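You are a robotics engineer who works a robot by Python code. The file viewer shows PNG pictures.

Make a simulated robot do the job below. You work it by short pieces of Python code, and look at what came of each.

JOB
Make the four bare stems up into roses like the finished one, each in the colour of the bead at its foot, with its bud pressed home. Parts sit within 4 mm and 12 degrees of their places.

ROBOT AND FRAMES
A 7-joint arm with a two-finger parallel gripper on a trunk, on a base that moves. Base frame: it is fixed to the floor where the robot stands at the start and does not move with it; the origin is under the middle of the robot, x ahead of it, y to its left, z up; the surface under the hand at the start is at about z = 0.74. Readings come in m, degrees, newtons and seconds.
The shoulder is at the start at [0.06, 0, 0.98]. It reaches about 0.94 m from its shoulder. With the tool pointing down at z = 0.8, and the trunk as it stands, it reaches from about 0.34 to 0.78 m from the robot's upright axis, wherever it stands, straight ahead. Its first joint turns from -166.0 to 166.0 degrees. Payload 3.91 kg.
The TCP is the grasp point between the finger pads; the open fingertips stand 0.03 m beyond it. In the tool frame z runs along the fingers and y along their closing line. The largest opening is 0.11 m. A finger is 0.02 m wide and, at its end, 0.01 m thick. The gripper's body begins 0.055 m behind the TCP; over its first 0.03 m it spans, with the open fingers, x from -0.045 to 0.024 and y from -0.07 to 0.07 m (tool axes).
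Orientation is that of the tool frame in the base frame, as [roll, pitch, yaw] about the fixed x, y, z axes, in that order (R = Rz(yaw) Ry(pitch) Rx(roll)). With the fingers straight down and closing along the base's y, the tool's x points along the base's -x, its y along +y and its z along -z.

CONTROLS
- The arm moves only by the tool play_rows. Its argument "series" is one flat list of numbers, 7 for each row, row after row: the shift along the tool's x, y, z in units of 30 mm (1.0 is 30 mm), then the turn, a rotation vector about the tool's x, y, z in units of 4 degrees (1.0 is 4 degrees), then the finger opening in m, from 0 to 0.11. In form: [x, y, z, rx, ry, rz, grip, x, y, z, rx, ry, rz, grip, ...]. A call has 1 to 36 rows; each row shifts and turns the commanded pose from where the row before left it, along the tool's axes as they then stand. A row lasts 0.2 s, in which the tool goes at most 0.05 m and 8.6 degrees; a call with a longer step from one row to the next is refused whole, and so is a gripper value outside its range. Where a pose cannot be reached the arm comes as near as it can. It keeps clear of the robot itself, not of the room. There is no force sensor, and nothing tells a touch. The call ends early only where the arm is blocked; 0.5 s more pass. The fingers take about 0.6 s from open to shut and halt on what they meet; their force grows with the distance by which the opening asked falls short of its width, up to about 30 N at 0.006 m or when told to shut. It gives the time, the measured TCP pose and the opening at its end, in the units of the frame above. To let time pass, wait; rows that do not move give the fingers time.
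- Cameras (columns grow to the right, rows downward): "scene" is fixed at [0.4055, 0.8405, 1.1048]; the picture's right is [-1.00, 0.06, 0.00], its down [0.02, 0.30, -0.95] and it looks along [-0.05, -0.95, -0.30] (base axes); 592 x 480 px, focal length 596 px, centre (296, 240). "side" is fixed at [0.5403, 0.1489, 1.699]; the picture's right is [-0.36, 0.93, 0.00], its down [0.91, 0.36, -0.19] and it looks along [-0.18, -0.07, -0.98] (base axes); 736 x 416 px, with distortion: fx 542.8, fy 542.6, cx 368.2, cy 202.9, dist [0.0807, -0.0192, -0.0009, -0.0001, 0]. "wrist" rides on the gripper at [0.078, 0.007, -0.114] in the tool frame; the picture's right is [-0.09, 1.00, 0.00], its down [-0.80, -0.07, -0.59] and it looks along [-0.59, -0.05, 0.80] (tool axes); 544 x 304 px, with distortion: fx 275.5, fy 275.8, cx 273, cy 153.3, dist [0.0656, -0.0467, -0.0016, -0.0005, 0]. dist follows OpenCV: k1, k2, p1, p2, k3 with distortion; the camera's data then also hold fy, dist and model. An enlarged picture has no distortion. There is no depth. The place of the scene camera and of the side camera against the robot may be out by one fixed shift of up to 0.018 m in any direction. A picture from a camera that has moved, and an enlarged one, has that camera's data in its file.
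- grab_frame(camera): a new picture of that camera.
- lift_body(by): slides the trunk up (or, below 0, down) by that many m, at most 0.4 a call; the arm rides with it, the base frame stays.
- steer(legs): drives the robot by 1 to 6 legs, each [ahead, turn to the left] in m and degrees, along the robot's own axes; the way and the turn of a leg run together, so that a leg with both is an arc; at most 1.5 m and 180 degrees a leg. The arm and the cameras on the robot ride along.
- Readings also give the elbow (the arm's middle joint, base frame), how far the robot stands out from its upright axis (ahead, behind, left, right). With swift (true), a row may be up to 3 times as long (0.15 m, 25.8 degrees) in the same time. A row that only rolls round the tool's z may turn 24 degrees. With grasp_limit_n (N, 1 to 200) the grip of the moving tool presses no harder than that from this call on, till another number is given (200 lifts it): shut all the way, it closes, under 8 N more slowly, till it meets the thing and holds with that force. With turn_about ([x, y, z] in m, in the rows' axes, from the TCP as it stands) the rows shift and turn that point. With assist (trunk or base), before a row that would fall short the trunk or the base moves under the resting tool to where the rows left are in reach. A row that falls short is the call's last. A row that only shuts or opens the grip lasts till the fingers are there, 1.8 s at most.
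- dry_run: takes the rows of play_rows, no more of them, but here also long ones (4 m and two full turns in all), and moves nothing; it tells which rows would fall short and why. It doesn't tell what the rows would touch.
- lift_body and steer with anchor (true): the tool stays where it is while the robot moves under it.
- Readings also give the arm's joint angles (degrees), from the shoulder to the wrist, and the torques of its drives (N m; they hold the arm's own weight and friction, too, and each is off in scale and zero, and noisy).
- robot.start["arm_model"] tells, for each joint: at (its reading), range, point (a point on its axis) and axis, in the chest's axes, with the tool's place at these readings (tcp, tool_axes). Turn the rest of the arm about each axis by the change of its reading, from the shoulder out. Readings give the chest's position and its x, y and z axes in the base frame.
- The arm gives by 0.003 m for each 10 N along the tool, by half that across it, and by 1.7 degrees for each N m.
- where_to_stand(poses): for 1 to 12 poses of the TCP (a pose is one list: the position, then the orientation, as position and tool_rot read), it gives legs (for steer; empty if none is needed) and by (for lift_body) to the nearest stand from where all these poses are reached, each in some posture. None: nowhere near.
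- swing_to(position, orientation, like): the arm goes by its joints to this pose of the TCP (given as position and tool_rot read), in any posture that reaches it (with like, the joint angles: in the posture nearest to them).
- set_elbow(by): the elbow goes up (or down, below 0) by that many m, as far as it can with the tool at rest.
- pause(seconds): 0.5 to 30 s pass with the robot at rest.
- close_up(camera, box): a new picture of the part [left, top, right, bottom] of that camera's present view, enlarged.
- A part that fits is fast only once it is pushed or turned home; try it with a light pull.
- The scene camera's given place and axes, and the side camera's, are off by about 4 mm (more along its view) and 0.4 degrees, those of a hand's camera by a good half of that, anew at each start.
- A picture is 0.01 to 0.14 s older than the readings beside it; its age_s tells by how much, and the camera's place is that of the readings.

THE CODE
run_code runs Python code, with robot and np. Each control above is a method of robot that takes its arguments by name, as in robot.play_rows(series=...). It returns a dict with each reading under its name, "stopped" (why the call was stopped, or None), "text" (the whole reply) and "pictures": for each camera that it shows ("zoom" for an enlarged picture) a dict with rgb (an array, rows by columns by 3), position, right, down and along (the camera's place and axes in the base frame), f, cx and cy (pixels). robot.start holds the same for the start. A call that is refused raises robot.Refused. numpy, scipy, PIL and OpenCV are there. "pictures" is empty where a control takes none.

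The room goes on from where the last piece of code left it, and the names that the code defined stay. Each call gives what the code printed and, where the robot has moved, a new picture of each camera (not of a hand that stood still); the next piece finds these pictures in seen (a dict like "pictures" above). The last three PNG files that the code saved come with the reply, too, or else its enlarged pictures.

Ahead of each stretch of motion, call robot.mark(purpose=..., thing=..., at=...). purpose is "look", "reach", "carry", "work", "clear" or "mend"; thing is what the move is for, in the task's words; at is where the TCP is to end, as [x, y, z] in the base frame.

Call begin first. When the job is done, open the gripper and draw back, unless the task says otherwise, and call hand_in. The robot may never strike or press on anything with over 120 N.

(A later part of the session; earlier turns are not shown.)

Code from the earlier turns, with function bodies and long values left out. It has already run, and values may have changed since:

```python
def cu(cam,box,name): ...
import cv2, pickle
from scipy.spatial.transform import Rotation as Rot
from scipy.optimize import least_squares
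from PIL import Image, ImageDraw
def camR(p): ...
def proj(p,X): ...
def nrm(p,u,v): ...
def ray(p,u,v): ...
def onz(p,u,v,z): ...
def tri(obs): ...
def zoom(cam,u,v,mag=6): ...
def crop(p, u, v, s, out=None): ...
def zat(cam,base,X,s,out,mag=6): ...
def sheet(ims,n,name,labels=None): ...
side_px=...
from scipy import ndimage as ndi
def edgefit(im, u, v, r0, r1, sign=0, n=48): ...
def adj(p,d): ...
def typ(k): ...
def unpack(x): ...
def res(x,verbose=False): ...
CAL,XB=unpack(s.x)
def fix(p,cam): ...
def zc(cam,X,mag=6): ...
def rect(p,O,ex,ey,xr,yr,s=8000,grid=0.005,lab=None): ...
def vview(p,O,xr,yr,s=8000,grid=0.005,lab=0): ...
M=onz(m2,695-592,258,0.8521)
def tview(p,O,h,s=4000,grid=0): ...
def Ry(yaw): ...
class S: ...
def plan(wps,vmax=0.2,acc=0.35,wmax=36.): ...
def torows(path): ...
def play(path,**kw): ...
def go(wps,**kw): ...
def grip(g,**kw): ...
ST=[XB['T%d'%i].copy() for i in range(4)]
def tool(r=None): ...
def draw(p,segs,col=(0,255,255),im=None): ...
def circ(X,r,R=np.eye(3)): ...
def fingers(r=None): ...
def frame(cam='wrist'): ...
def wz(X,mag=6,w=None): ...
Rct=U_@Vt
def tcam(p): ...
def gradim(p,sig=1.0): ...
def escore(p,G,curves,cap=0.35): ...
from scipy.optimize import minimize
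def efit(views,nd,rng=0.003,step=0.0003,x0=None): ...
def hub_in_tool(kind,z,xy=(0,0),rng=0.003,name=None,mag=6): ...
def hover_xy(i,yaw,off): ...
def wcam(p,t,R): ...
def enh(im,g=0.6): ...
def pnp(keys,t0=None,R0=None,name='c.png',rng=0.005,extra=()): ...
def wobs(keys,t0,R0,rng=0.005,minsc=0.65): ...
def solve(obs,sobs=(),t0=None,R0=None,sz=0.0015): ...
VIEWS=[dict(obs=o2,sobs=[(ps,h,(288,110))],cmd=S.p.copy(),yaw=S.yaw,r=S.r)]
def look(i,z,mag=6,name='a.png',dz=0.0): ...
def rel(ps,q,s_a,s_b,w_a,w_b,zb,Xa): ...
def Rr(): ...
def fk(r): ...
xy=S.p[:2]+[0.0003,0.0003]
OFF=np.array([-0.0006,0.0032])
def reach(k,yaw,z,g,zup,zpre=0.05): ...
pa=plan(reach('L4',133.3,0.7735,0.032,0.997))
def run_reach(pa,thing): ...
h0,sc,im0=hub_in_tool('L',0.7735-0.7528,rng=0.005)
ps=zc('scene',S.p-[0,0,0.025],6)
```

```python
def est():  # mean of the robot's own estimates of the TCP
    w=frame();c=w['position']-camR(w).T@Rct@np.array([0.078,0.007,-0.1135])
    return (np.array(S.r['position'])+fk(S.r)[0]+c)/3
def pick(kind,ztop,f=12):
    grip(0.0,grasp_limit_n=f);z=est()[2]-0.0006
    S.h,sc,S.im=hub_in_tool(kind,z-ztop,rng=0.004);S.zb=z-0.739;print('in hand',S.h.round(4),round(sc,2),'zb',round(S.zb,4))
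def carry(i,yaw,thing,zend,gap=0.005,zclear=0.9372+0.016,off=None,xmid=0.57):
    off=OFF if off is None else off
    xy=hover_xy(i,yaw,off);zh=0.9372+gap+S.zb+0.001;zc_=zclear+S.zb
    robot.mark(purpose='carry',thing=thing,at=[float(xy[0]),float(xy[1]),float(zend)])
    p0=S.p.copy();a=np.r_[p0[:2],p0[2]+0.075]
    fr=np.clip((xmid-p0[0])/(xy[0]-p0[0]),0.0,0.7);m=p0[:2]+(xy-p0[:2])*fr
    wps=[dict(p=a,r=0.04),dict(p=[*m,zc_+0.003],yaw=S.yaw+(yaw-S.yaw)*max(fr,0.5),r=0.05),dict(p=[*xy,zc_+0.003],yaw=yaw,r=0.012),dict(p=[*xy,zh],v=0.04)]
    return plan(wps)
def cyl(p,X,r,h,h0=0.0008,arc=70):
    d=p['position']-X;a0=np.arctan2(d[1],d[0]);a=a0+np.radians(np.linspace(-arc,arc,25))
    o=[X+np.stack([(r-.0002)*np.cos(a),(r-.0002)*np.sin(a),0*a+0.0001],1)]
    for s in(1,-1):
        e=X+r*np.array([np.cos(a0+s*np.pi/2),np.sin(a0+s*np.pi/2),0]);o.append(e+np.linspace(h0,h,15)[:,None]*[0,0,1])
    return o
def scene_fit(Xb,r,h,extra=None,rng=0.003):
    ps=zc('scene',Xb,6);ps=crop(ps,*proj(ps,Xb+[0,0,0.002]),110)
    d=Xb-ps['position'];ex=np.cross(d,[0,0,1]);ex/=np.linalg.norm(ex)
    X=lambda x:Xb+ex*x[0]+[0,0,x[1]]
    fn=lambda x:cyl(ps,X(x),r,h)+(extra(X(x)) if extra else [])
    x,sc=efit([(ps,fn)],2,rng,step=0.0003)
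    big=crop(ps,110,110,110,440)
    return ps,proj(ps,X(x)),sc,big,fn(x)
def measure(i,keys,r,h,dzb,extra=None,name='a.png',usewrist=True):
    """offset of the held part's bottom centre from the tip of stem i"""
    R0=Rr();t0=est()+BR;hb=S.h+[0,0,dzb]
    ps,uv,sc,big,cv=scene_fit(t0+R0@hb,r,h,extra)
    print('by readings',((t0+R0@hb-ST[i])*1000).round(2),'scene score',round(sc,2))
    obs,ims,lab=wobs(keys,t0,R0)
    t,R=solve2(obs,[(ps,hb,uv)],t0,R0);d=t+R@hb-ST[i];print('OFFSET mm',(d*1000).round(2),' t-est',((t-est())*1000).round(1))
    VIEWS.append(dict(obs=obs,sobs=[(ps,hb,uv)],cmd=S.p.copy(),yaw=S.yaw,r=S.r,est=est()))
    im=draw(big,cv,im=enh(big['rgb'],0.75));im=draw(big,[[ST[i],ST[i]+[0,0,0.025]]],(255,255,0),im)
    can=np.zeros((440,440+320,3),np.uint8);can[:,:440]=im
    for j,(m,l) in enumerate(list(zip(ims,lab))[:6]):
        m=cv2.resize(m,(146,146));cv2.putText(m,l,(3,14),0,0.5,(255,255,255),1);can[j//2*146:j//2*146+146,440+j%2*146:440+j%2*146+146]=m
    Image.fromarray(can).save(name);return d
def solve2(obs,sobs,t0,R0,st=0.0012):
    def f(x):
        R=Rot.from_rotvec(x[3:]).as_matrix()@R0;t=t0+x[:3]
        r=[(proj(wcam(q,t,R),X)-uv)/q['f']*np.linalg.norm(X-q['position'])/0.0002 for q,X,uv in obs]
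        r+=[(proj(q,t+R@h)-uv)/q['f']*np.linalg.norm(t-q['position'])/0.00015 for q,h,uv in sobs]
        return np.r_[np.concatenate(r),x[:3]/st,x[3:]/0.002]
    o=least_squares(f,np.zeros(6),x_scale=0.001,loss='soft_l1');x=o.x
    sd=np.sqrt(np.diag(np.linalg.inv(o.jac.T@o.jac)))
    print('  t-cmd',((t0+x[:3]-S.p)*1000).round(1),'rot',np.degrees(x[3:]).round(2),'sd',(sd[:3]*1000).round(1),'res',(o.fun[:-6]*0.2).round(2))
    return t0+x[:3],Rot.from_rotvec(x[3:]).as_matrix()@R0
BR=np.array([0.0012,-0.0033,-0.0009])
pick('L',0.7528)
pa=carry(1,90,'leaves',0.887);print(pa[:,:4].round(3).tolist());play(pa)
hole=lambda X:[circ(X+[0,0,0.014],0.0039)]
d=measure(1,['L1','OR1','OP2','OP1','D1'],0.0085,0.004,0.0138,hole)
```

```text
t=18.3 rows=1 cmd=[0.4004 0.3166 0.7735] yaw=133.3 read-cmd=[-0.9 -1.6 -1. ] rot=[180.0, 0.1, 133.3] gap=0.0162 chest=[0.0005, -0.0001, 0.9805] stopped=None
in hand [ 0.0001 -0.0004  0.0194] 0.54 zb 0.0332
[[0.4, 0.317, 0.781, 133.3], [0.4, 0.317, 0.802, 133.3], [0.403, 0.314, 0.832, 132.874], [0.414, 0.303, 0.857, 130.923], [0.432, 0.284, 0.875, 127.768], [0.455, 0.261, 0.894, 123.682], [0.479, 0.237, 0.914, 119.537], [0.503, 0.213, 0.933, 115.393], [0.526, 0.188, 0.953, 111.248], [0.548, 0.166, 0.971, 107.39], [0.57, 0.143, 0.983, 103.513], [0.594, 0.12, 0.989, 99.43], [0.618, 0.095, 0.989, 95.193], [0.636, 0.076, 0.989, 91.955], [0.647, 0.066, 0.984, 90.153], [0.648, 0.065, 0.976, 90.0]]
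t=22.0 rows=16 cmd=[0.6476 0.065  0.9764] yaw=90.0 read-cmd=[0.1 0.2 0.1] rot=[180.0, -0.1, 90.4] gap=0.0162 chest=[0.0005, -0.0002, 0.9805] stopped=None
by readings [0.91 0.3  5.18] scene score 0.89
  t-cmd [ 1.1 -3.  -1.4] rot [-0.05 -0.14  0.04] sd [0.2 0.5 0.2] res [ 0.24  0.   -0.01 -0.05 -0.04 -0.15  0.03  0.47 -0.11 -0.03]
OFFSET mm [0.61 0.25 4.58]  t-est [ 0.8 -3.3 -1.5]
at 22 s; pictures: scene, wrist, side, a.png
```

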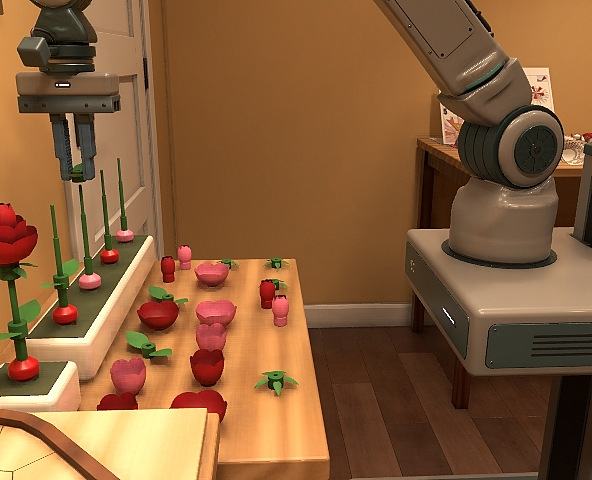

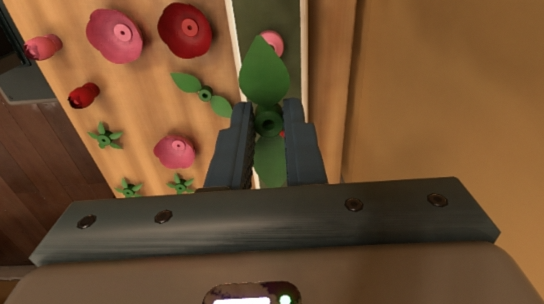

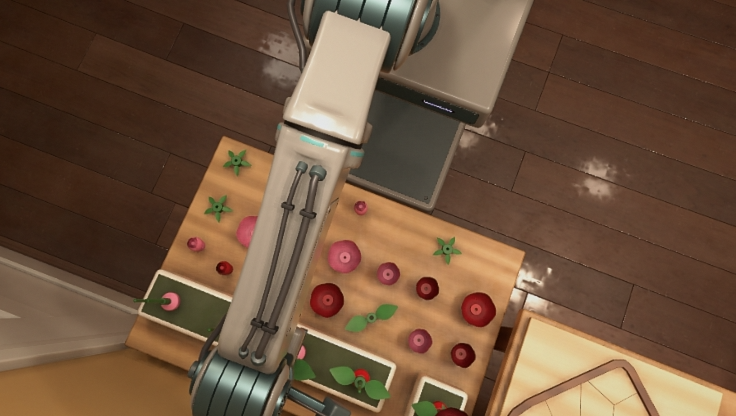

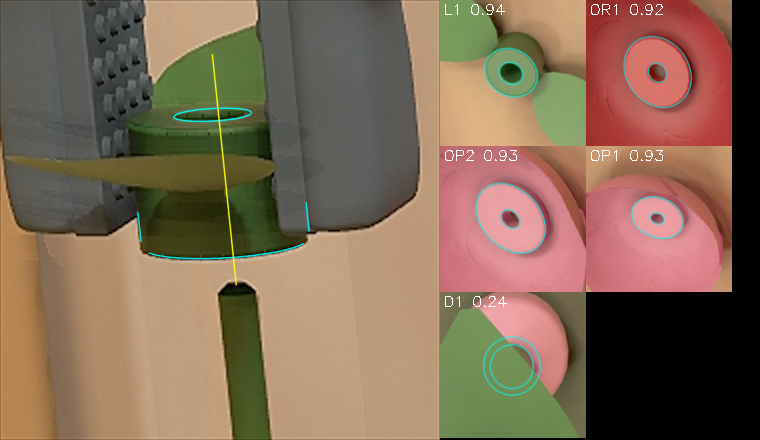

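```python
def tipobs(i,t0,R0):
    X=ST[i];w=wcam(frame(),t0,R0);q=wcam(zoom('wrist',*proj(w,X),6),t0,R0);q=crop(q,*proj(q,X),70)
    d=X-q['position'];a0=np.arctan2(d[1],d[0])
    def fn(x):
        Y=X+[x[0],x[1],0];a=a0+np.radians(np.linspace(-90,90,30));o=[Y+np.stack([.00205*np.cos(a),.00205*np.sin(a),0*a-0.0012],1)]
        for s in(1,-1): o.append(Y+0.00205*np.array([np.cos(a0+s*np.pi/2),np.sin(a0+s*np.pi/2),0])-np.linspace(0.0015,0.005,10)[:,None]*[0,0,1])
        return o
    x,sc=efit([(q,fn)],2,0.0025,step=0.00025)
    return (q,X,proj(q,X+[x[0],x[1],0])),sc,draw(q,fn(x),im=enh(q['rgb']))
def measure_on(i,r,h,dzb,extra=None,name='a.png'):
    R0=Rr();t0=est()+BR;hb=S.h+[0,0,dzb]
    ps,uv,sc,big,cv=scene_fit(t0+R0@hb,r,h,extra)
    ob,sc2,im2=tipobs(i,t0,R0)
    print('by readings',((t0+R0@hb-ST[i])*1000).round(2),'scores',round(sc,2),round(sc2,2))
    t,R=solve2([ob],[(ps,hb,uv)],t0,R0);d=t+R@hb-ST[i];print('OFFSET mm',(d*1000).round(2),' t-est',((t-est())*1000).round(1))
    VIEWS.append(dict(obs=[ob],sobs=[(ps,hb,uv)],cmd=S.p.copy(),yaw=S.yaw,r=S.r,est=est()))
    sheet([cv2.resize(draw(big,cv,im=enh(big['rgb'],0.75)),(300,300),interpolation=cv2.INTER_AREA),cv2.resize(im2,(300,300))],2,name);return d
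def thread(d,zbot,v=0.04,gain=0.8):
    xy=S.p[:2]-gain*d[:2];z=S.p[2]+zbot-(0.9372+d[2])
    return go([dict(p=[*xy,S.p[2]-0.002],r=0.001,v=0.015),dict(p=[*xy,S.p[2]-d[2]-0.003],v=0.02,r=0.001),dict(p=[*xy,z],v=v)])
thread(d,0.9025)
d=measure_on(1,0.0085,0.004,0.0138,hole)
```

```text
t=23.9 rows=7 cmd=[0.6472 0.0648 0.9371] yaw=90.0 read-cmd=[ 0.4 -1.4  1. ] rot=[180.0, -0.2, 90.4] gap=0.0162 chest=[0.0005, -0.0002, 0.9805] stopped=None
by readings [  0.54  -1.39 -33.43] scores 0.81 0.86
  t-cmd [ 0.8 -4.3 -0.9] rot [-0.01  0.02 -0.  ] sd [0.1 0.3 0.2] res [ 0.08 -0.06 -0.07  0.02]
OFFSET mm [ -0.31  -1.15 -34.17]  t-est [ 0.4 -3.1 -1.6]
at 24 s; pictures: scene, wrist, side, a.png
```

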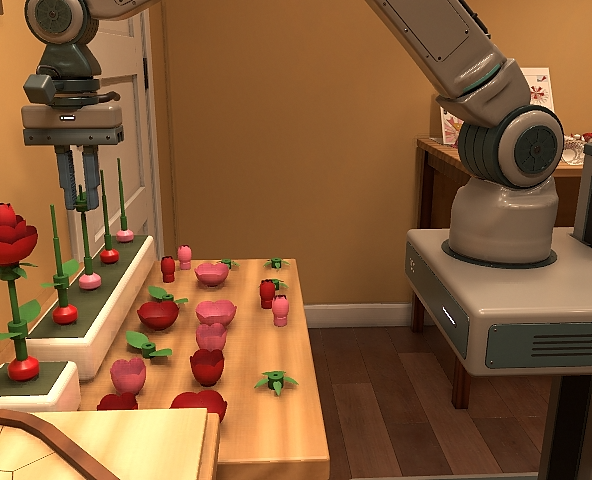

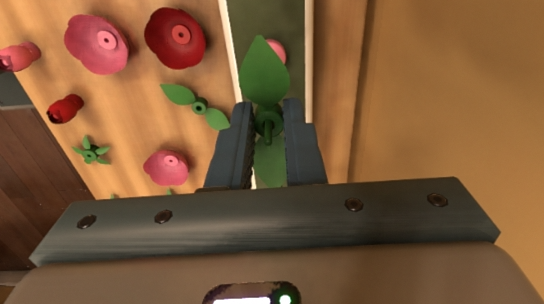

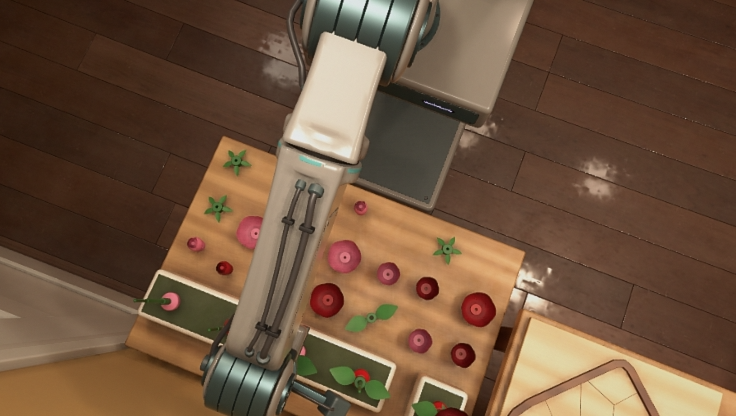

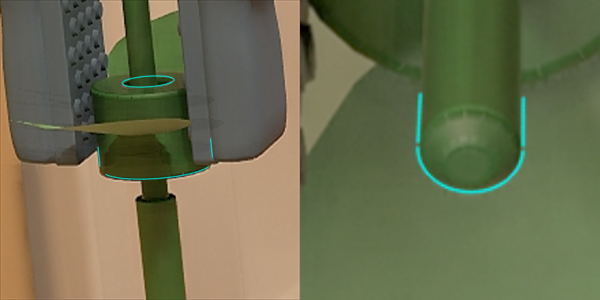

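```python
def slide_leaf(d):
    xy=S.p[:2]-0.75*d[:2];t=est()[2]-S.p[2]
    go([dict(p=[*xy,S.p[2]-0.002],r=0.001,v=0.015),dict(p=[*xy,S.p[2]-0.009],v=0.02,r=0.002),dict(p=[*xy,0.887],v=0.05)])
    print('est-cmd',((est()-S.p)*1000).round(1))
def look(i,z,name='a.png',dz=0.0,n=400):
    O=np.r_[ST[i][:2],z]
    ps=zc('scene',O,6);ps=crop(ps,*proj(ps,O),150,n)
    w=tcam(frame());q=tcam(zoom('wrist',*proj(w,S.h+[0,0,dz]),6));q=crop(q,*proj(q,S.h+[0,0,dz]),150,n)
    sheet([enh(ps['rgb'],0.75),enh(q['rgb'])],2,name);return ps,q
slide_leaf(d);_=look(1,0.856)
```

```text
t=25.7 rows=7 cmd=[0.6474 0.0656 0.887 ] yaw=90.0 read-cmd=[0.3 0.1 0.4] rot=[180.0, -0.2, 90.4] gap=0.0162 chest=[0.0005, -0.0002, 0.9805] stopped=None
est-cmd [-0.2 -1.1  0.5]
at 26 s; pictures: scene, wrist, side, a.png
```

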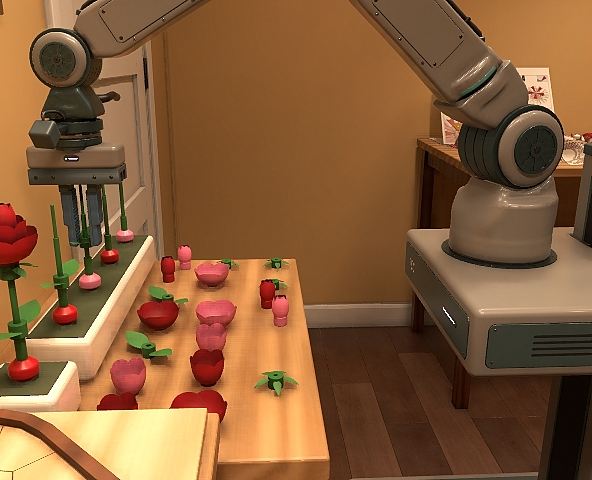

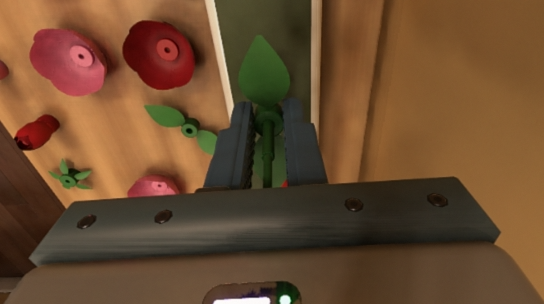

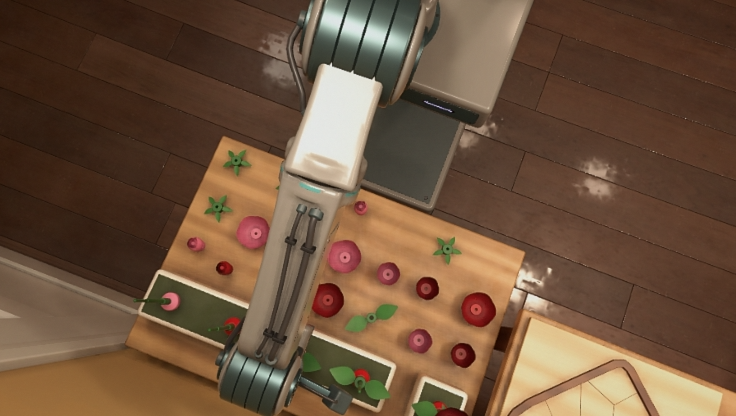

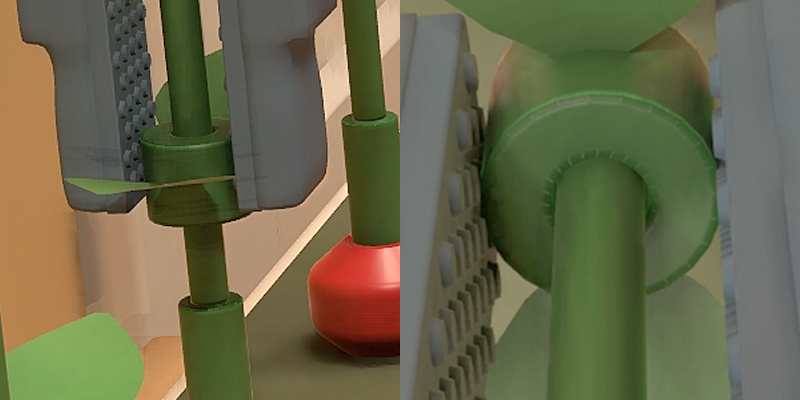

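```python
def ringpts(c,prof):
    a=np.linspace(0,2*np.pi,16,endpoint=False)
    return np.concatenate([np.stack([c[0]+r*np.cos(a),c[1]+r*np.sin(a),0*a+z],1) for r,z in prof])
PROF={'L':[(.0085,0),(.0085,.014)],'C':[(.009,0),(.009,.014),(.027,.005),(.018,.011)],'O':[(.0095,0),(.02,.008),(.026,.017),(.029,.027)],'I':[(.0095,0),(.016,.012),(.019,.024),(.02,.035)],'B':[(.0095,0),(.0095,.012),(.0118,.025),(.009,.04)]}
SEAT={'L':0.8381,'C':0.8982,'O':0.9122,'I':0.9192,'B':0.9262}
def partpts(kind,c,z,az=90):
    P=ringpts(c,[(r,z+h) for r,h in PROF[kind]])
    if kind=='L':
        u=np.array([np.cos(np.radians(az)),np.sin(np.radians(az))]);n=np.array([-u[1],u[0]])
        P=np.vstack([P]+[[*(np.array(c[:2])+s*a*u+b*n),z+h] for s in(1,-1) for a,b,h in((.048,0,.018),(.03,.012,.014),(.03,-.012,.014),(.018,.01,.01),(.018,-.01,.01))])
    return P
LOOSE=set(side_px)-{'L3','L4'};BUILT={0:'L',1:'L',2:'',3:''}
def obstacles(skip=()):
    o={}
    for i in range(5):
        c=ST[i] if i<4 else M
        if ('S',i) in skip: continue
        P=[ringpts(c,[(.003,z) for z in np.linspace(0.84,0.9372,12)]+[(.014,.8),(.006,.82)])]
        P+=[partpts(k,c,SEAT[k]) for k in(BUILT[i] if i<4 else 'LCOIB')];o['S%d'%i]=np.vstack(P)
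    for k in LOOSE:
        if k not in skip: o[k]=partpts(k[0],XB[k],0.739,135)
    o['planter']=np.array([[0.606,y,z] for y in np.arange(-0.21,0.35,0.005) for z in(0.75,0.77,0.792)])
    o['nb']=np.array([[x,y,z] for x in np.arange(0.45,0.8,0.005) for y,z in((0.372,0.797),(0.385,0.81))])
    return o
def boxd(P,lo,hi):
    d=np.maximum(np.array(lo)-P,P-np.array(hi));return np.linalg.norm(np.maximum(d,0),axis=1)+np.minimum(d.max(1),0)
def clear(path,skip=(),held=None,gap=None,show=3):
    ob=obstacles(skip);best={};pp=np.vstack([np.r_[S.p,S.yaw,S.g],path])
    for j in np.arange(0,len(pp)-1+1e-6,0.25):
        a=int(min(j,len(pp)-2));q=pp[a]+(pp[a+1]-pp[a])*(j-a);t=q[:3]-np.r_[OFF,0.001];R=Ry(q[3]);g=(gap or q[4])/2
        for k,P in ob.items():
            Q=(P-t)@R;A=Q.copy();A[:,1]=abs(A[:,1])
            ds={'finger':min(boxd(A,[-.01,g,0.008],[.01,g+.01,.03]).min(),boxd(A,[-.011,g,-.055],[.011,g+.016,.008]).min()),
                'body':min(boxd(Q,[-.024,-.07,-.11],[.024,.07,-.054]).min(),boxd(Q,[-.046,-.03,-.10],[0,.03,-.058]).min(),boxd(Q,[-.045,-.045,-.3],[.045,.045,-.10]).min()),
                'cam':boxd(Q,[.06,-.02,-.15],[.102,.035,-.105]).min()}
            if held: ds['held']=boxd(Q,[-held[0],-held[1],S.zb-held[2]],[held[0],held[1],S.zb]).min()
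            for n,v in ds.items():
                if v<best.get((k,n),(9,))[0]: best[k,n]=(v,j)
    b=sorted(best.items(),key=lambda e:e[1][0]);print('clear',[(k,round(v[0]*1000,1),float(v[1])) for k,v in b[:show]]);return b[0][1][0]
def release(g,thing,zup):
    robot.mark(purpose='clear',thing=thing,at=[float(S.p[0]),float(S.p[1]),float(zup)]);grip(g)
release(0.030,'leaves',0.995)
pa=plan(reach('L2',134,0.7735,0.032,0.997));c=clear(pa,['L2'],show=5)
if c>0.004:
    run_reach(pa,'leaves');LOOSE.discard('L2')
    def prelook(kind,ztop):
        h0,sc,im0=hub_in_tool(kind,est()[2]-0.0006-ztop,rng=0.005);print('before grip',h0.round(4),round(sc,2))
        ps=zc('scene',S.p-[0,0,0.025],6);sheet([crop(ps,*proj(ps,S.p-[0,0,0.025]),200,307)['rgb'],enh(im0)[:,118:425]],2,'a.png');return h0
    prelook('L',0.7528)
```

```text
t=26.2 rows=1 cmd=[0.6474 0.0656 0.887 ] yaw=90.0 read-cmd=[0.4 0.1 0. ] rot=[-180.0, -0.1, 89.8] gap=0.0304 chest=[0.0006, -0.0002, 0.9805] stopped=None
clear [(('S1', 'body'), np.float64(2.8), 0.0), (('S0', 'body'), np.float64(6.2), 10.25), (('S1', 'finger'), np.float64(6.7), 6.25), (('planter', 'finger'), np.float64(18.6), 14.75), (('OR1', 'finger'), np.float64(23.4), 16.0)]
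at 26 s; pictures: scene, wrist, side
```

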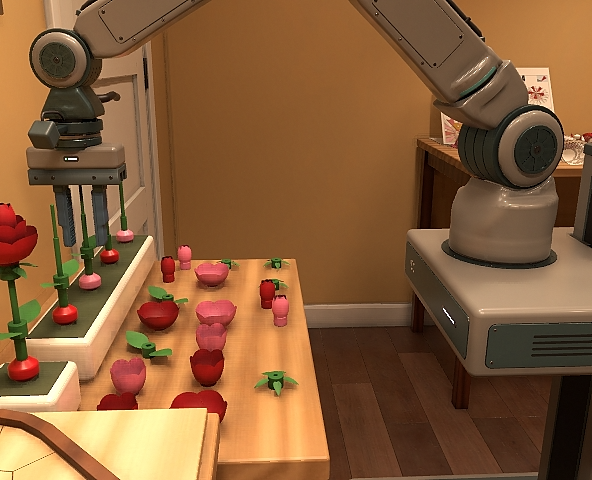

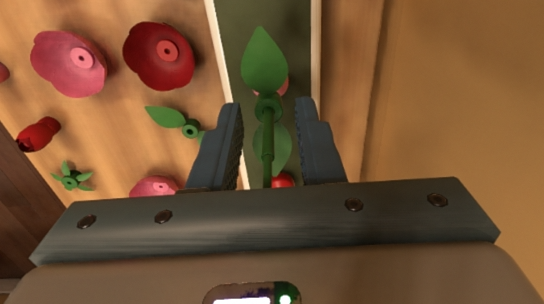

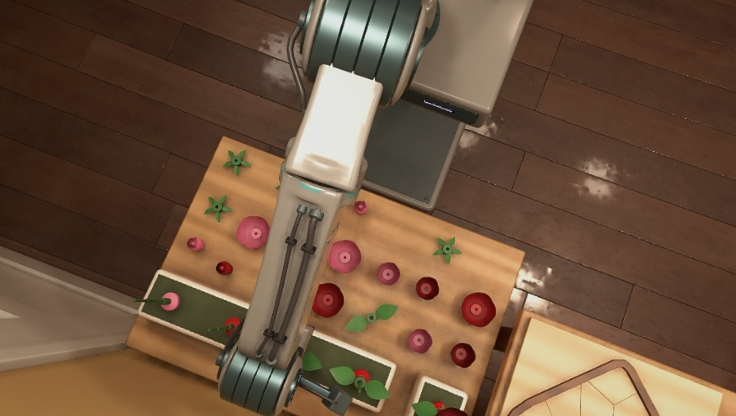

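```python
def prelook(kind,ztop):
    h0,sc,im0=hub_in_tool(kind,est()[2]-0.0006-ztop,rng=0.005);print('before grip',h0.round(4),round(sc,2))
    ps=zc('scene',S.p-[0,0,0.025],6);sheet([crop(ps,*proj(ps,S.p-[0,0,0.025]),200,307)['rgb'],enh(im0)[:,118:425]],2,'a.png');return h0
pa=plan(reach('L2',134,0.7735,0.032,0.999,zpre=0.12));c=clear(pa,['L2',('S',1)],show=4);clear(pa,['L2'],show=4)
assert c>0.008
run_reach(pa,'leaves');LOOSE.discard('L2');h0=prelook('L',0.7528)
```

```text
clear [(('S0', 'body'), np.float64(14.2), 16.5), (('planter', 'finger'), np.float64(18.6), 16.75), (('OR1', 'finger'), np.float64(23.4), 18.0), (('IP1', 'finger'), np.float64(29.7), 17.0)]
clear [(('S1', 'body'), np.float64(2.8), 0.0), (('S1', 'finger'), np.float64(7.4), 0.0), (('S0', 'body'), np.float64(14.2), 16.5), (('planter', 'finger'), np.float64(18.6), 16.75)]
t=30.2 rows=18 cmd=[0.5563 0.1563 0.7735] yaw=134.0 read-cmd=[ 0.2  0.4 -1. ] rot=[180.0, -0.1, 133.7] gap=0.0314 chest=[0.0005, -0.0002, 0.9807] stopped=None
before grip [ 0.0008 -0.0001  0.02  ] 0.5
at 30 s; pictures: scene, wrist, side, a.png
```

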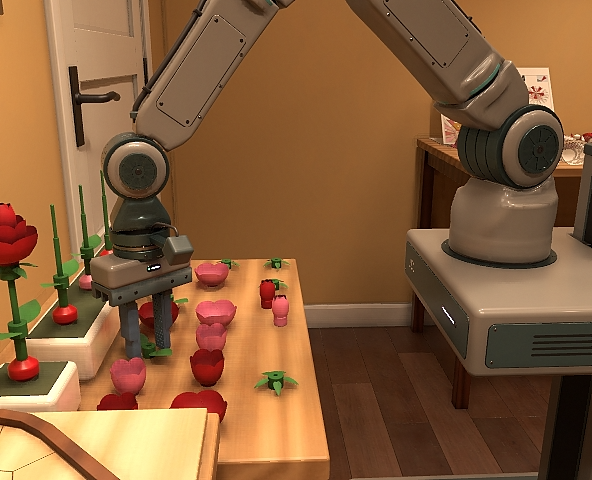

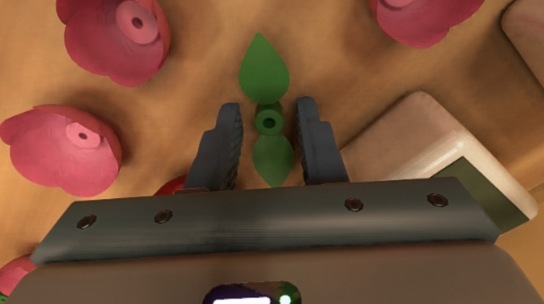

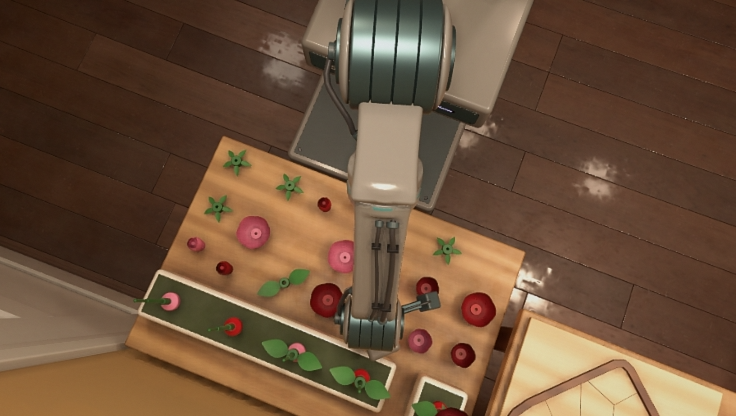

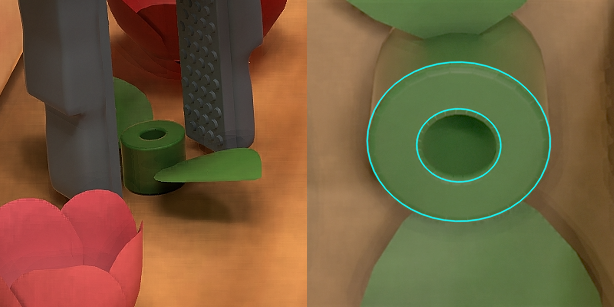

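```python
def carry(i,yaw,thing,zend,gap=0.005,zclear=0.9372+0.016,off=None,xmid=0.57,fy=0.55,up=0.075):
    off=OFF if off is None else off
    xy=hover_xy(i,yaw,off);zh=0.9372+gap+S.zb+0.001;zc_=zclear+S.zb
    robot.mark(purpose='carry',thing=thing,at=[float(xy[0]),float(xy[1]),float(zend)])
    p0=S.p.copy();a=np.r_[p0[:2],p0[2]+up]
    fr=max(np.clip((xmid-p0[0])/(xy[0]-p0[0]),0.0,0.7),fy);m=[max(xmid,p0[0]),p0[1]+(xy[1]-p0[1])*fr]
    wps=[dict(p=a,r=0.04),dict(p=[*m,zc_+0.003],yaw=S.yaw+(yaw-S.yaw)*max(fr,0.5),r=0.05),dict(p=[*xy,zc_+0.003],yaw=yaw,r=0.012),dict(p=[*xy,zh],v=0.04)]
    return plan(wps)
pick('L',0.7528)
pa=carry(2,90,'leaves',0.887);c=clear(pa[:-2],held=(0.05,0.013,0.02),gap=0.017,show=4);assert c>0.006
play(pa)
d=measure(2,['L1','C3','OP1','C1','C2'],0.0085,0.004,0.0138,hole)
```

```text
t=31.6 rows=1 cmd=[0.5563 0.1563 0.7735] yaw=134.0 read-cmd=[-1.6 -0.5  0.8] rot=[-180.0, -0.1, 133.8] gap=0.0164 chest=[0.0006, -0.0002, 0.9807] stopped=None
in hand [-0.0002 -0.0006  0.0209] 0.54 zb 0.0347
clear [(('planter', 'held'), np.float64(5.0), 2.5), (('S0', 'body'), np.float64(14.2), 0.0), (('OR1', 'held'), np.float64(15.4), 1.25), (('S2', 'held'), np.float64(18.0), 11.5)]
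Traceback (most recent call last):
  File "code37", line 11, in <module>
    pa=carry(2,90,'leaves',0.887);c=clear(pa[:-2],held=(0.05,0.013,0.02),gap=0.017,show=4);assert c>0.006
                                                                                                  ^^^^^^^
AssertionError
at 32 s; pictures: scene, wrist, side, 253_zoom.png
```

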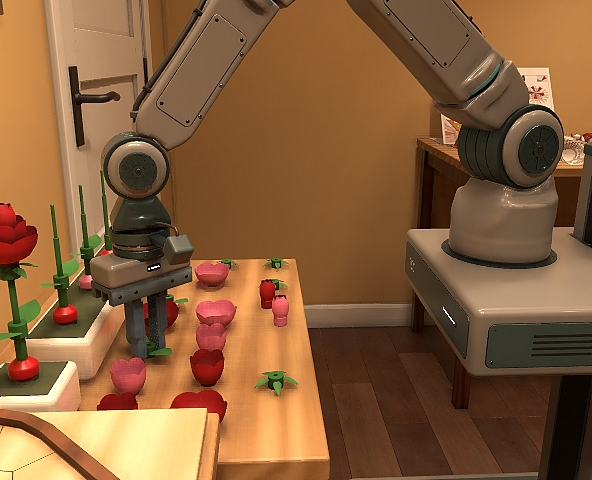

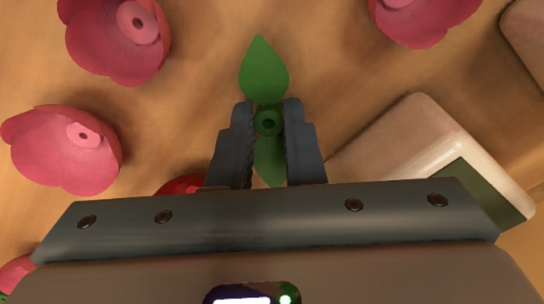

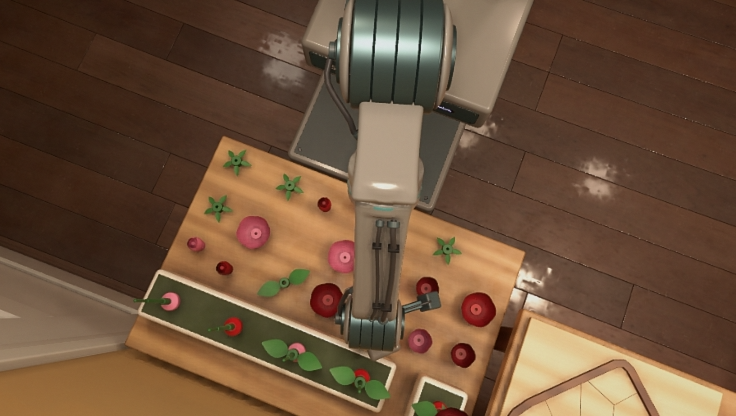

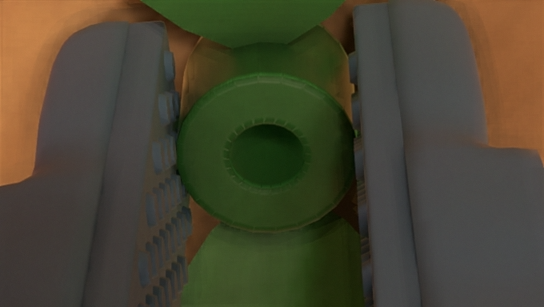

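```python
play(pa)
d=measure(2,['L1','C3','OP1','C1','C2'],0.0085,0.004,0.0138,hole)
```

```text
t=34.8 rows=14 cmd=[ 0.6478 -0.0428  0.9779] yaw=90.0 read-cmd=[-1.  -0.1  1.7] rot=[-179.9, 0.3, 90.3] gap=0.0164 chest=[0.0006, -0.0002, 0.9807] stopped=None
by readings [-0.39 -1.7   5.89] scene score 0.83
  t-cmd [ 0.6 -5.1  0.6] rot [-0.02 -0.28  0.04] sd [0.2 0.6 0.2] res [-0.13 -0.09  0.09 -0.1   0.03  0.35  0.05 -0.05 -0.05  0.05]
OFFSET mm [ 0.12 -2.11  6.61]  t-est [ 1.5 -3.7 -0.2]
at 35 s; pictures: scene, wrist, side, a.png
```

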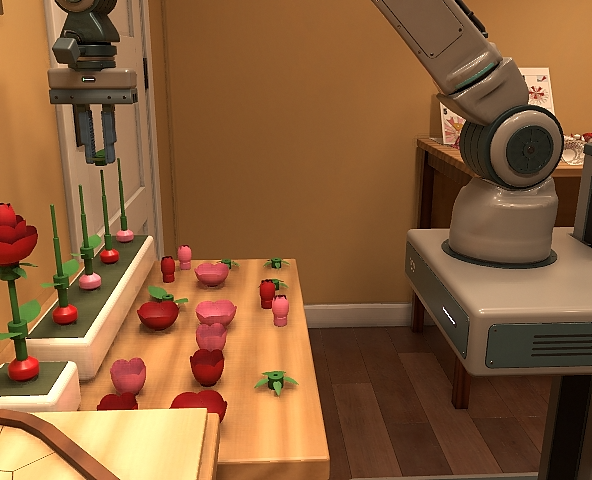

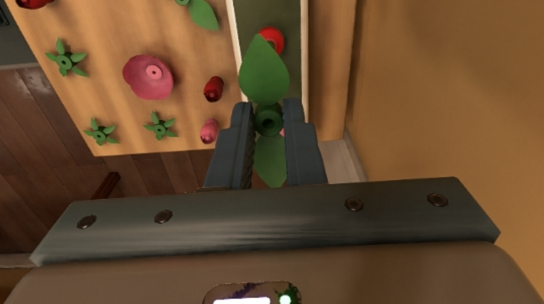

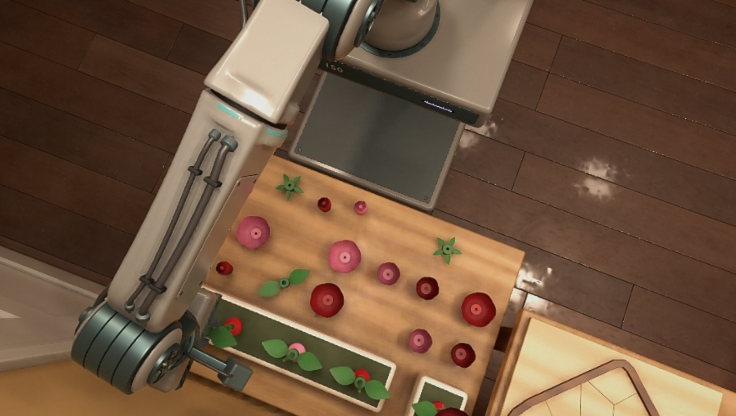

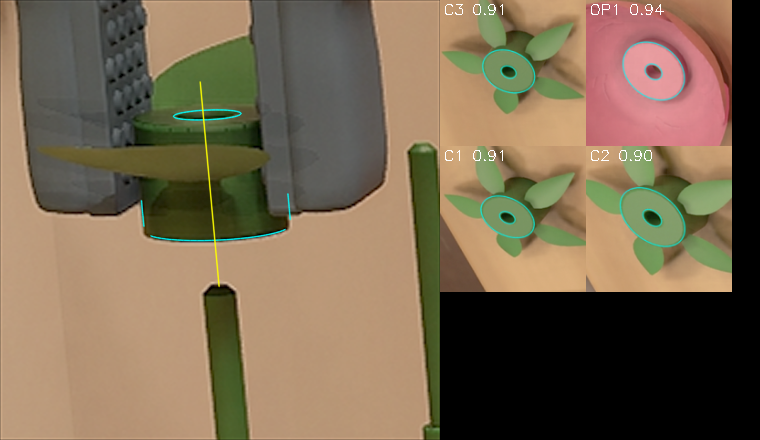

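```python
thread(d,0.9025,gain=0.75)
d=measure_on(2,0.0085,0.004,0.0138,hole)
```

```text
t=36.7 rows=8 cmd=[ 0.6477 -0.0413  0.9366] yaw=90.0 read-cmd=[-1.1 -1.3  0.2] rot=[179.9, -0.1, 90.1] gap=0.0164 chest=[0.0005, -0.0002, 0.9802] stopped=None
by readings [ -0.62  -0.35 -35.87] scores 0.74 0.91
  t-cmd [-0.2 -3.6  0.3] rot [-0.  0.  0.] sd [0.1 0.3 0.2] res [ 0.01 -0.06 -0.02  0.04]
OFFSET mm [ -0.87   1.21 -35.07]  t-est [ 0.9 -1.7 -0.1]
at 37 s; pictures: scene, wrist, side, a.png
```

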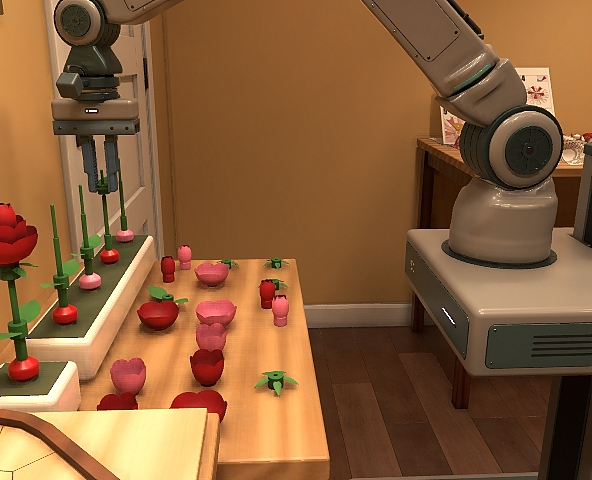

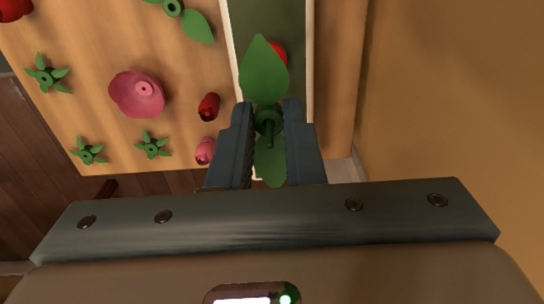

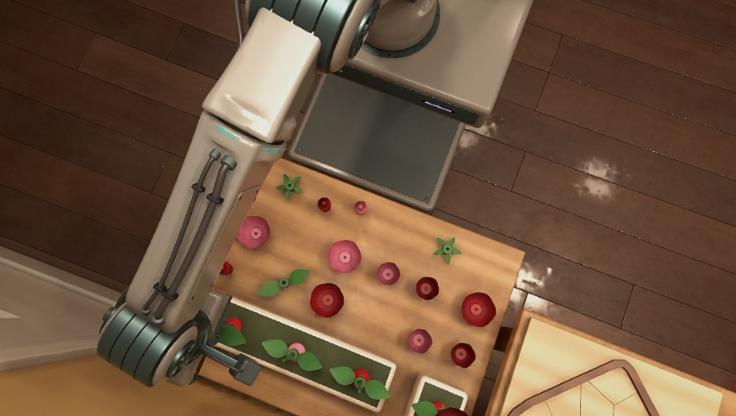

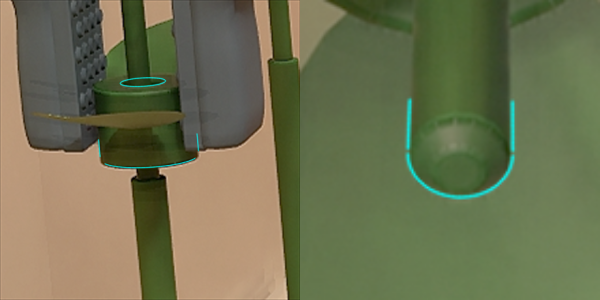

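```python
slide_leaf(d);_=look(2,0.856)
```

```text
t=38.5 rows=7 cmd=[ 0.6483 -0.0422  0.887 ] yaw=90.0 read-cmd=[-1.  -0.4  0.9] rot=[-179.8, 0.0, 90.2] gap=0.0164 chest=[0.0003, -0.0003, 0.9802] stopped=None
est-cmd [-0.5 -1.4  2. ]
at 39 s; pictures: scene, wrist, side, a.png
```

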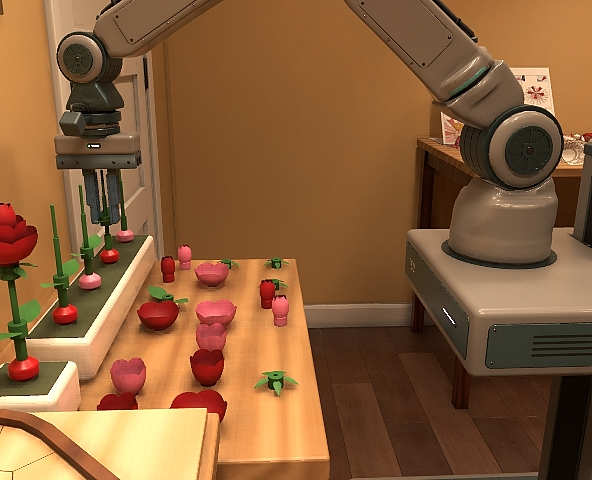

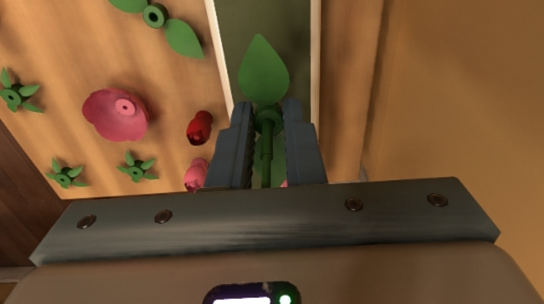

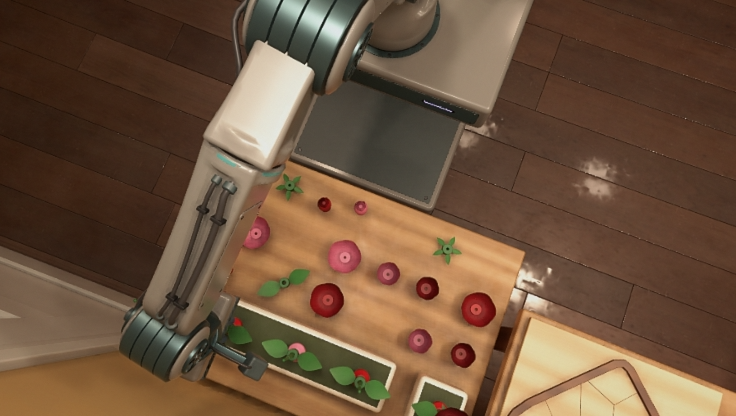

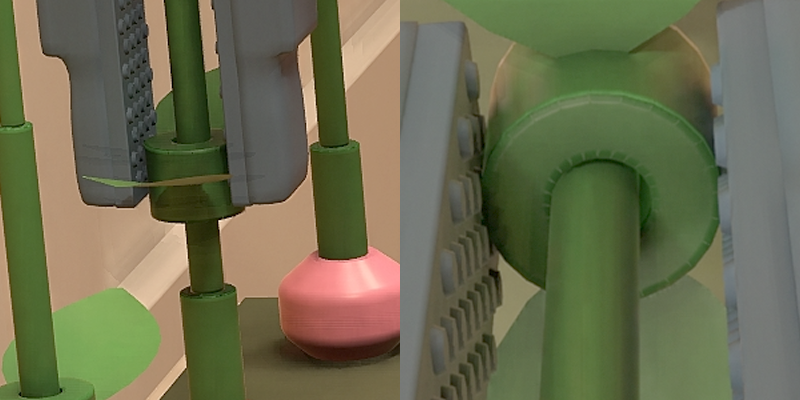

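```python
BUILT[2]='L'
release(0.030,'leaves',0.995)
pa=plan(reach('L1',135,0.7735,0.032,0.999,zpre=0.12));c=clear(pa,['L1',('S',2)],show=4);clear(pa[:],['L1'],show=3)
assert c>0.008
run_reach(pa,'leaves');LOOSE.discard('L1');h0=prelook('L',0.7528)
```

```text
t=39.1 rows=1 cmd=[ 0.6483 -0.0422  0.887 ] yaw=90.0 read-cmd=[ 1.3 -0.2  1.2] rot=[-179.8, 0.0, 90.2] gap=0.0303 chest=[0.0005, -0.0002, 0.9801] stopped=None
clear [(('S1', 'body'), np.float64(14.0), 16.75), (('planter', 'finger'), np.float64(18.9), 16.75), (('OR1', 'finger'), np.float64(23.1), 18.0), (('planter', 'body'), np.float64(34.5), 18.0)]
clear [(('S2', 'body'), np.float64(2.8), 0.0), (('S2', 'finger'), np.float64(6.6), 0.0), (('S1', 'body'), np.float64(14.0), 16.75)]
t=43.1 rows=18 cmd=[ 0.5562 -0.0037  0.7735] yaw=135.0 read-cmd=[-0.7 -0.1  0.2] rot=[-179.8, 0.0, 134.9] gap=0.031 chest=[0.0006, -0.0002, 0.9802] stopped=None
before grip [-0.0008 -0.0008  0.0212] 0.52
at 43 s; pictures: scene, wrist, side, a.png
```

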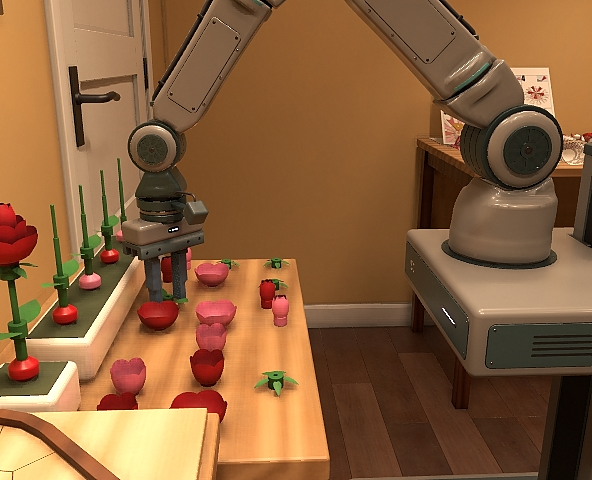

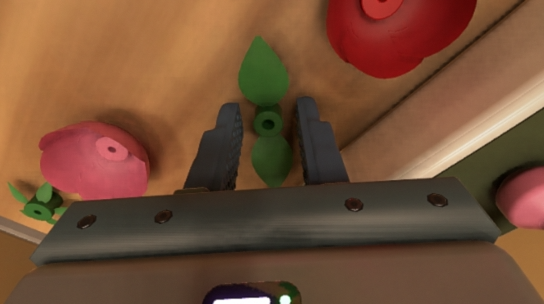

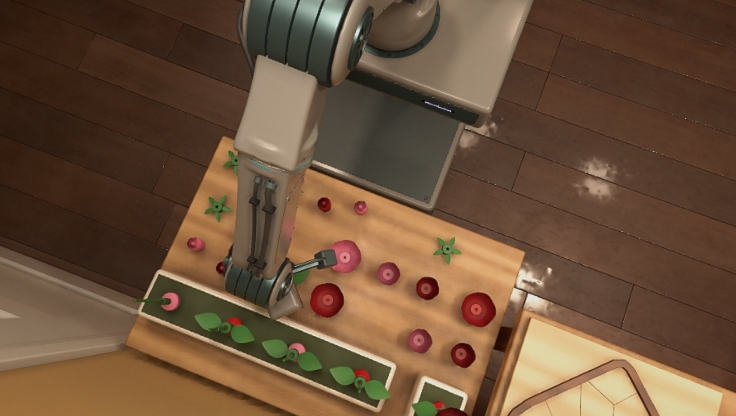

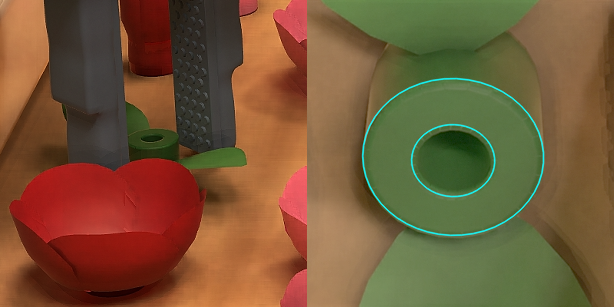

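```python
pick('L',0.7528)
pa=carry(3,90,'leaves',0.887,gap=0.004,off=np.array([-0.0004,0.0036]));c=clear(pa[:-2],held=(0.048,0.009,0.02),gap=0.017,show=4);assert c>0.004
play(pa)
d=measure(3,['C3','C1','OP1','D3'],0.0085,0.004,0.0138,hole)
```

```text
t=44.2 rows=1 cmd=[ 0.5562 -0.0037  0.7735] yaw=135.0 read-cmd=[-0.7 -0.5  0.7] rot=[-179.8, 0.0, 134.9] gap=0.0162 chest=[0.0006, -0.0002, 0.9802] stopped=None
in hand [-0.0003 -0.0004  0.0215] 0.51 zb 0.0353
clear [(('planter', 'held'), np.float64(8.9), 2.25), (('S1', 'body'), np.float64(14.0), 1.75), (('S3', 'held'), np.float64(18.0), 11.0), (('OR1', 'held'), np.float64(20.5), 1.25)]
t=47.2 rows=13 cmd=[ 0.6478 -0.1504  0.9775] yaw=90.0 read-cmd=[0.6 0.2 1. ] rot=[-179.9, -0.1, 90.1] gap=0.0161 chest=[0.0007, -0.0003, 0.9802] stopped=None
by readings [1.54 0.17 5.92] scene score 0.71
  t-cmd [ 2.4 -3.2  0.3] rot [-0.   -0.    0.01] sd [0.2 0.5 0.2] res [-0.1   0.03  0.06 -0.02  0.03 -0.01]
OFFSET mm [1.93 0.42 5.29]  t-est [ 1.6 -3.  -1.5]
at 47 s; pictures: scene, wrist, side, a.png
```

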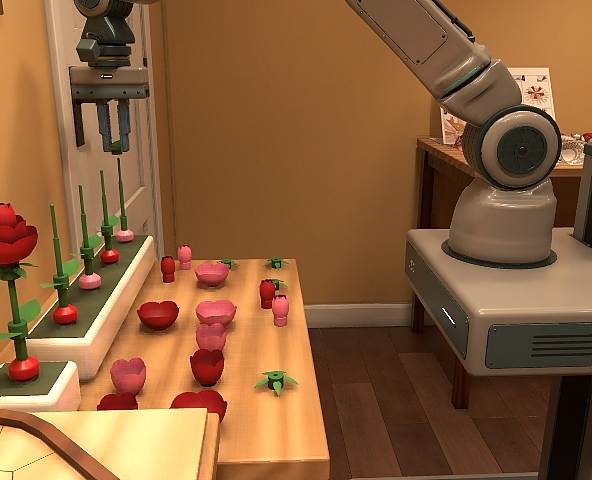

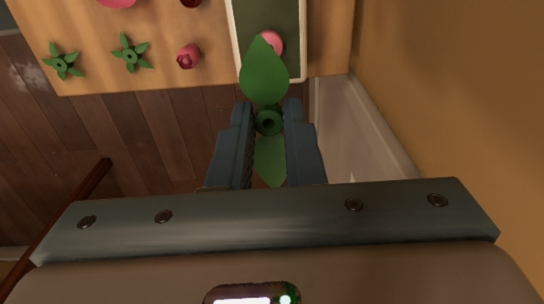

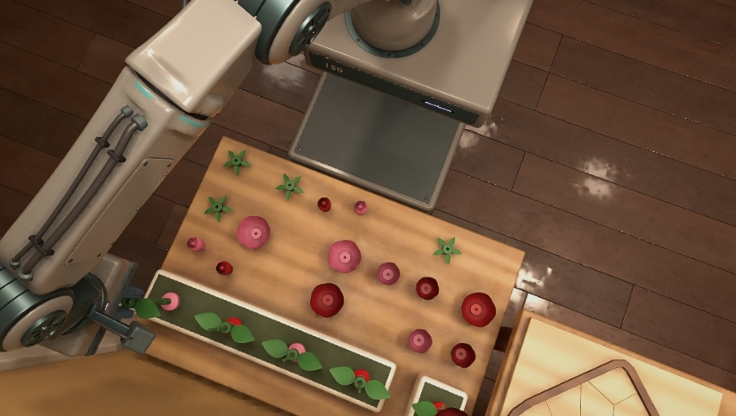

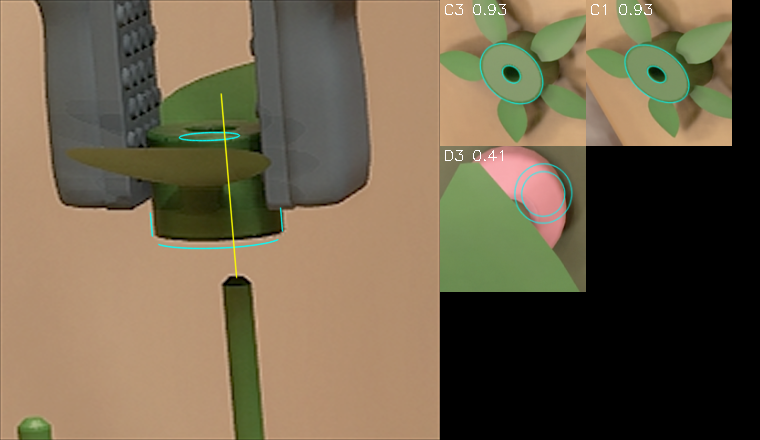

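```python
def scene_fit(Xb,r,h,extra=None,rng=0.003):
    ps=zc('scene',Xb,6);ps=crop(ps,*proj(ps,Xb+[0,0,0.002]),110)
    d=Xb-ps['position'];ex=np.cross(d,[0,0,1]);ex/=np.linalg.norm(ex)
    X=lambda x:Xb+ex*x[0]+[0,0,x[1]]
    L=np.sqrt(ps['rgb'].astype(np.float32)+4)@np.array([.2,.55,.25],np.float32)
    def sc(x,sig):
        gx,gy=G[sig];c0=proj(ps,X(x)+[0,0,0.004]);tot=[]
        for c in cyl(ps,X(x),r,h):
            uv=proj(ps,c);tg=np.gradient(uv,axis=0);n=np.stack([tg[:,1],-tg[:,0]],1);n/=np.linalg.norm(n,axis=1)[:,None]
            n*=np.sign(((uv-c0)*n).sum(1))[:,None];m=(uv-0.5).astype(np.float32)
            g=cv2.remap(gx,m[None,:,0],m[None,:,1],cv2.INTER_LINEAR)[0]*n[:,0]+cv2.remap(gy,m[None,:,0],m[None,:,1],cv2.INTER_LINEAR)[0]*n[:,1]
            tot.append(np.tanh(g/1.0).mean())
        return -np.mean(tot)
    G={s:(ndi.gaussian_filter(L,s,order=(0,1)),ndi.gaussian_filter(L,s,order=(1,0))) for s in(1.5,0.9)}
    g=np.arange(-rng,rng+1e-9,0.0003);x=np.array(min((sc((a,b),1.5),(a,b)) for a in g for b in g)[1])
    o=minimize(lambda y:sc(y,0.9),x,method='Nelder-Mead',options=dict(initial_simplex=np.vstack([x,x+np.eye(2)*0.00015]),xatol=1e-5,fatol=1e-5));x=o.x
    big=crop(ps,110,110,110,440)
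    return ps,proj(ps,X(x)),-o.fun,big,cyl(ps,X(x),r,h)+(extra(X(x)) if extra else [])
VIEWS.pop()
d=measure(3,['C3','C1'],0.0085,0.004,0.0138,hole)
```

```text
by readings [1.54 0.17 5.92] scene score 0.9
  t-cmd [ 2.1 -3.4  1. ] rot [ 0.02 -0.11 -0.01] sd [0.2 0.5 0.2] res [-0.03 -0.    0.05 -0.02 -0.01  0.03]
OFFSET mm [1.7  0.3  5.96]  t-est [ 1.3 -3.2 -0.9]
at 47 s; pictures: a.png
```

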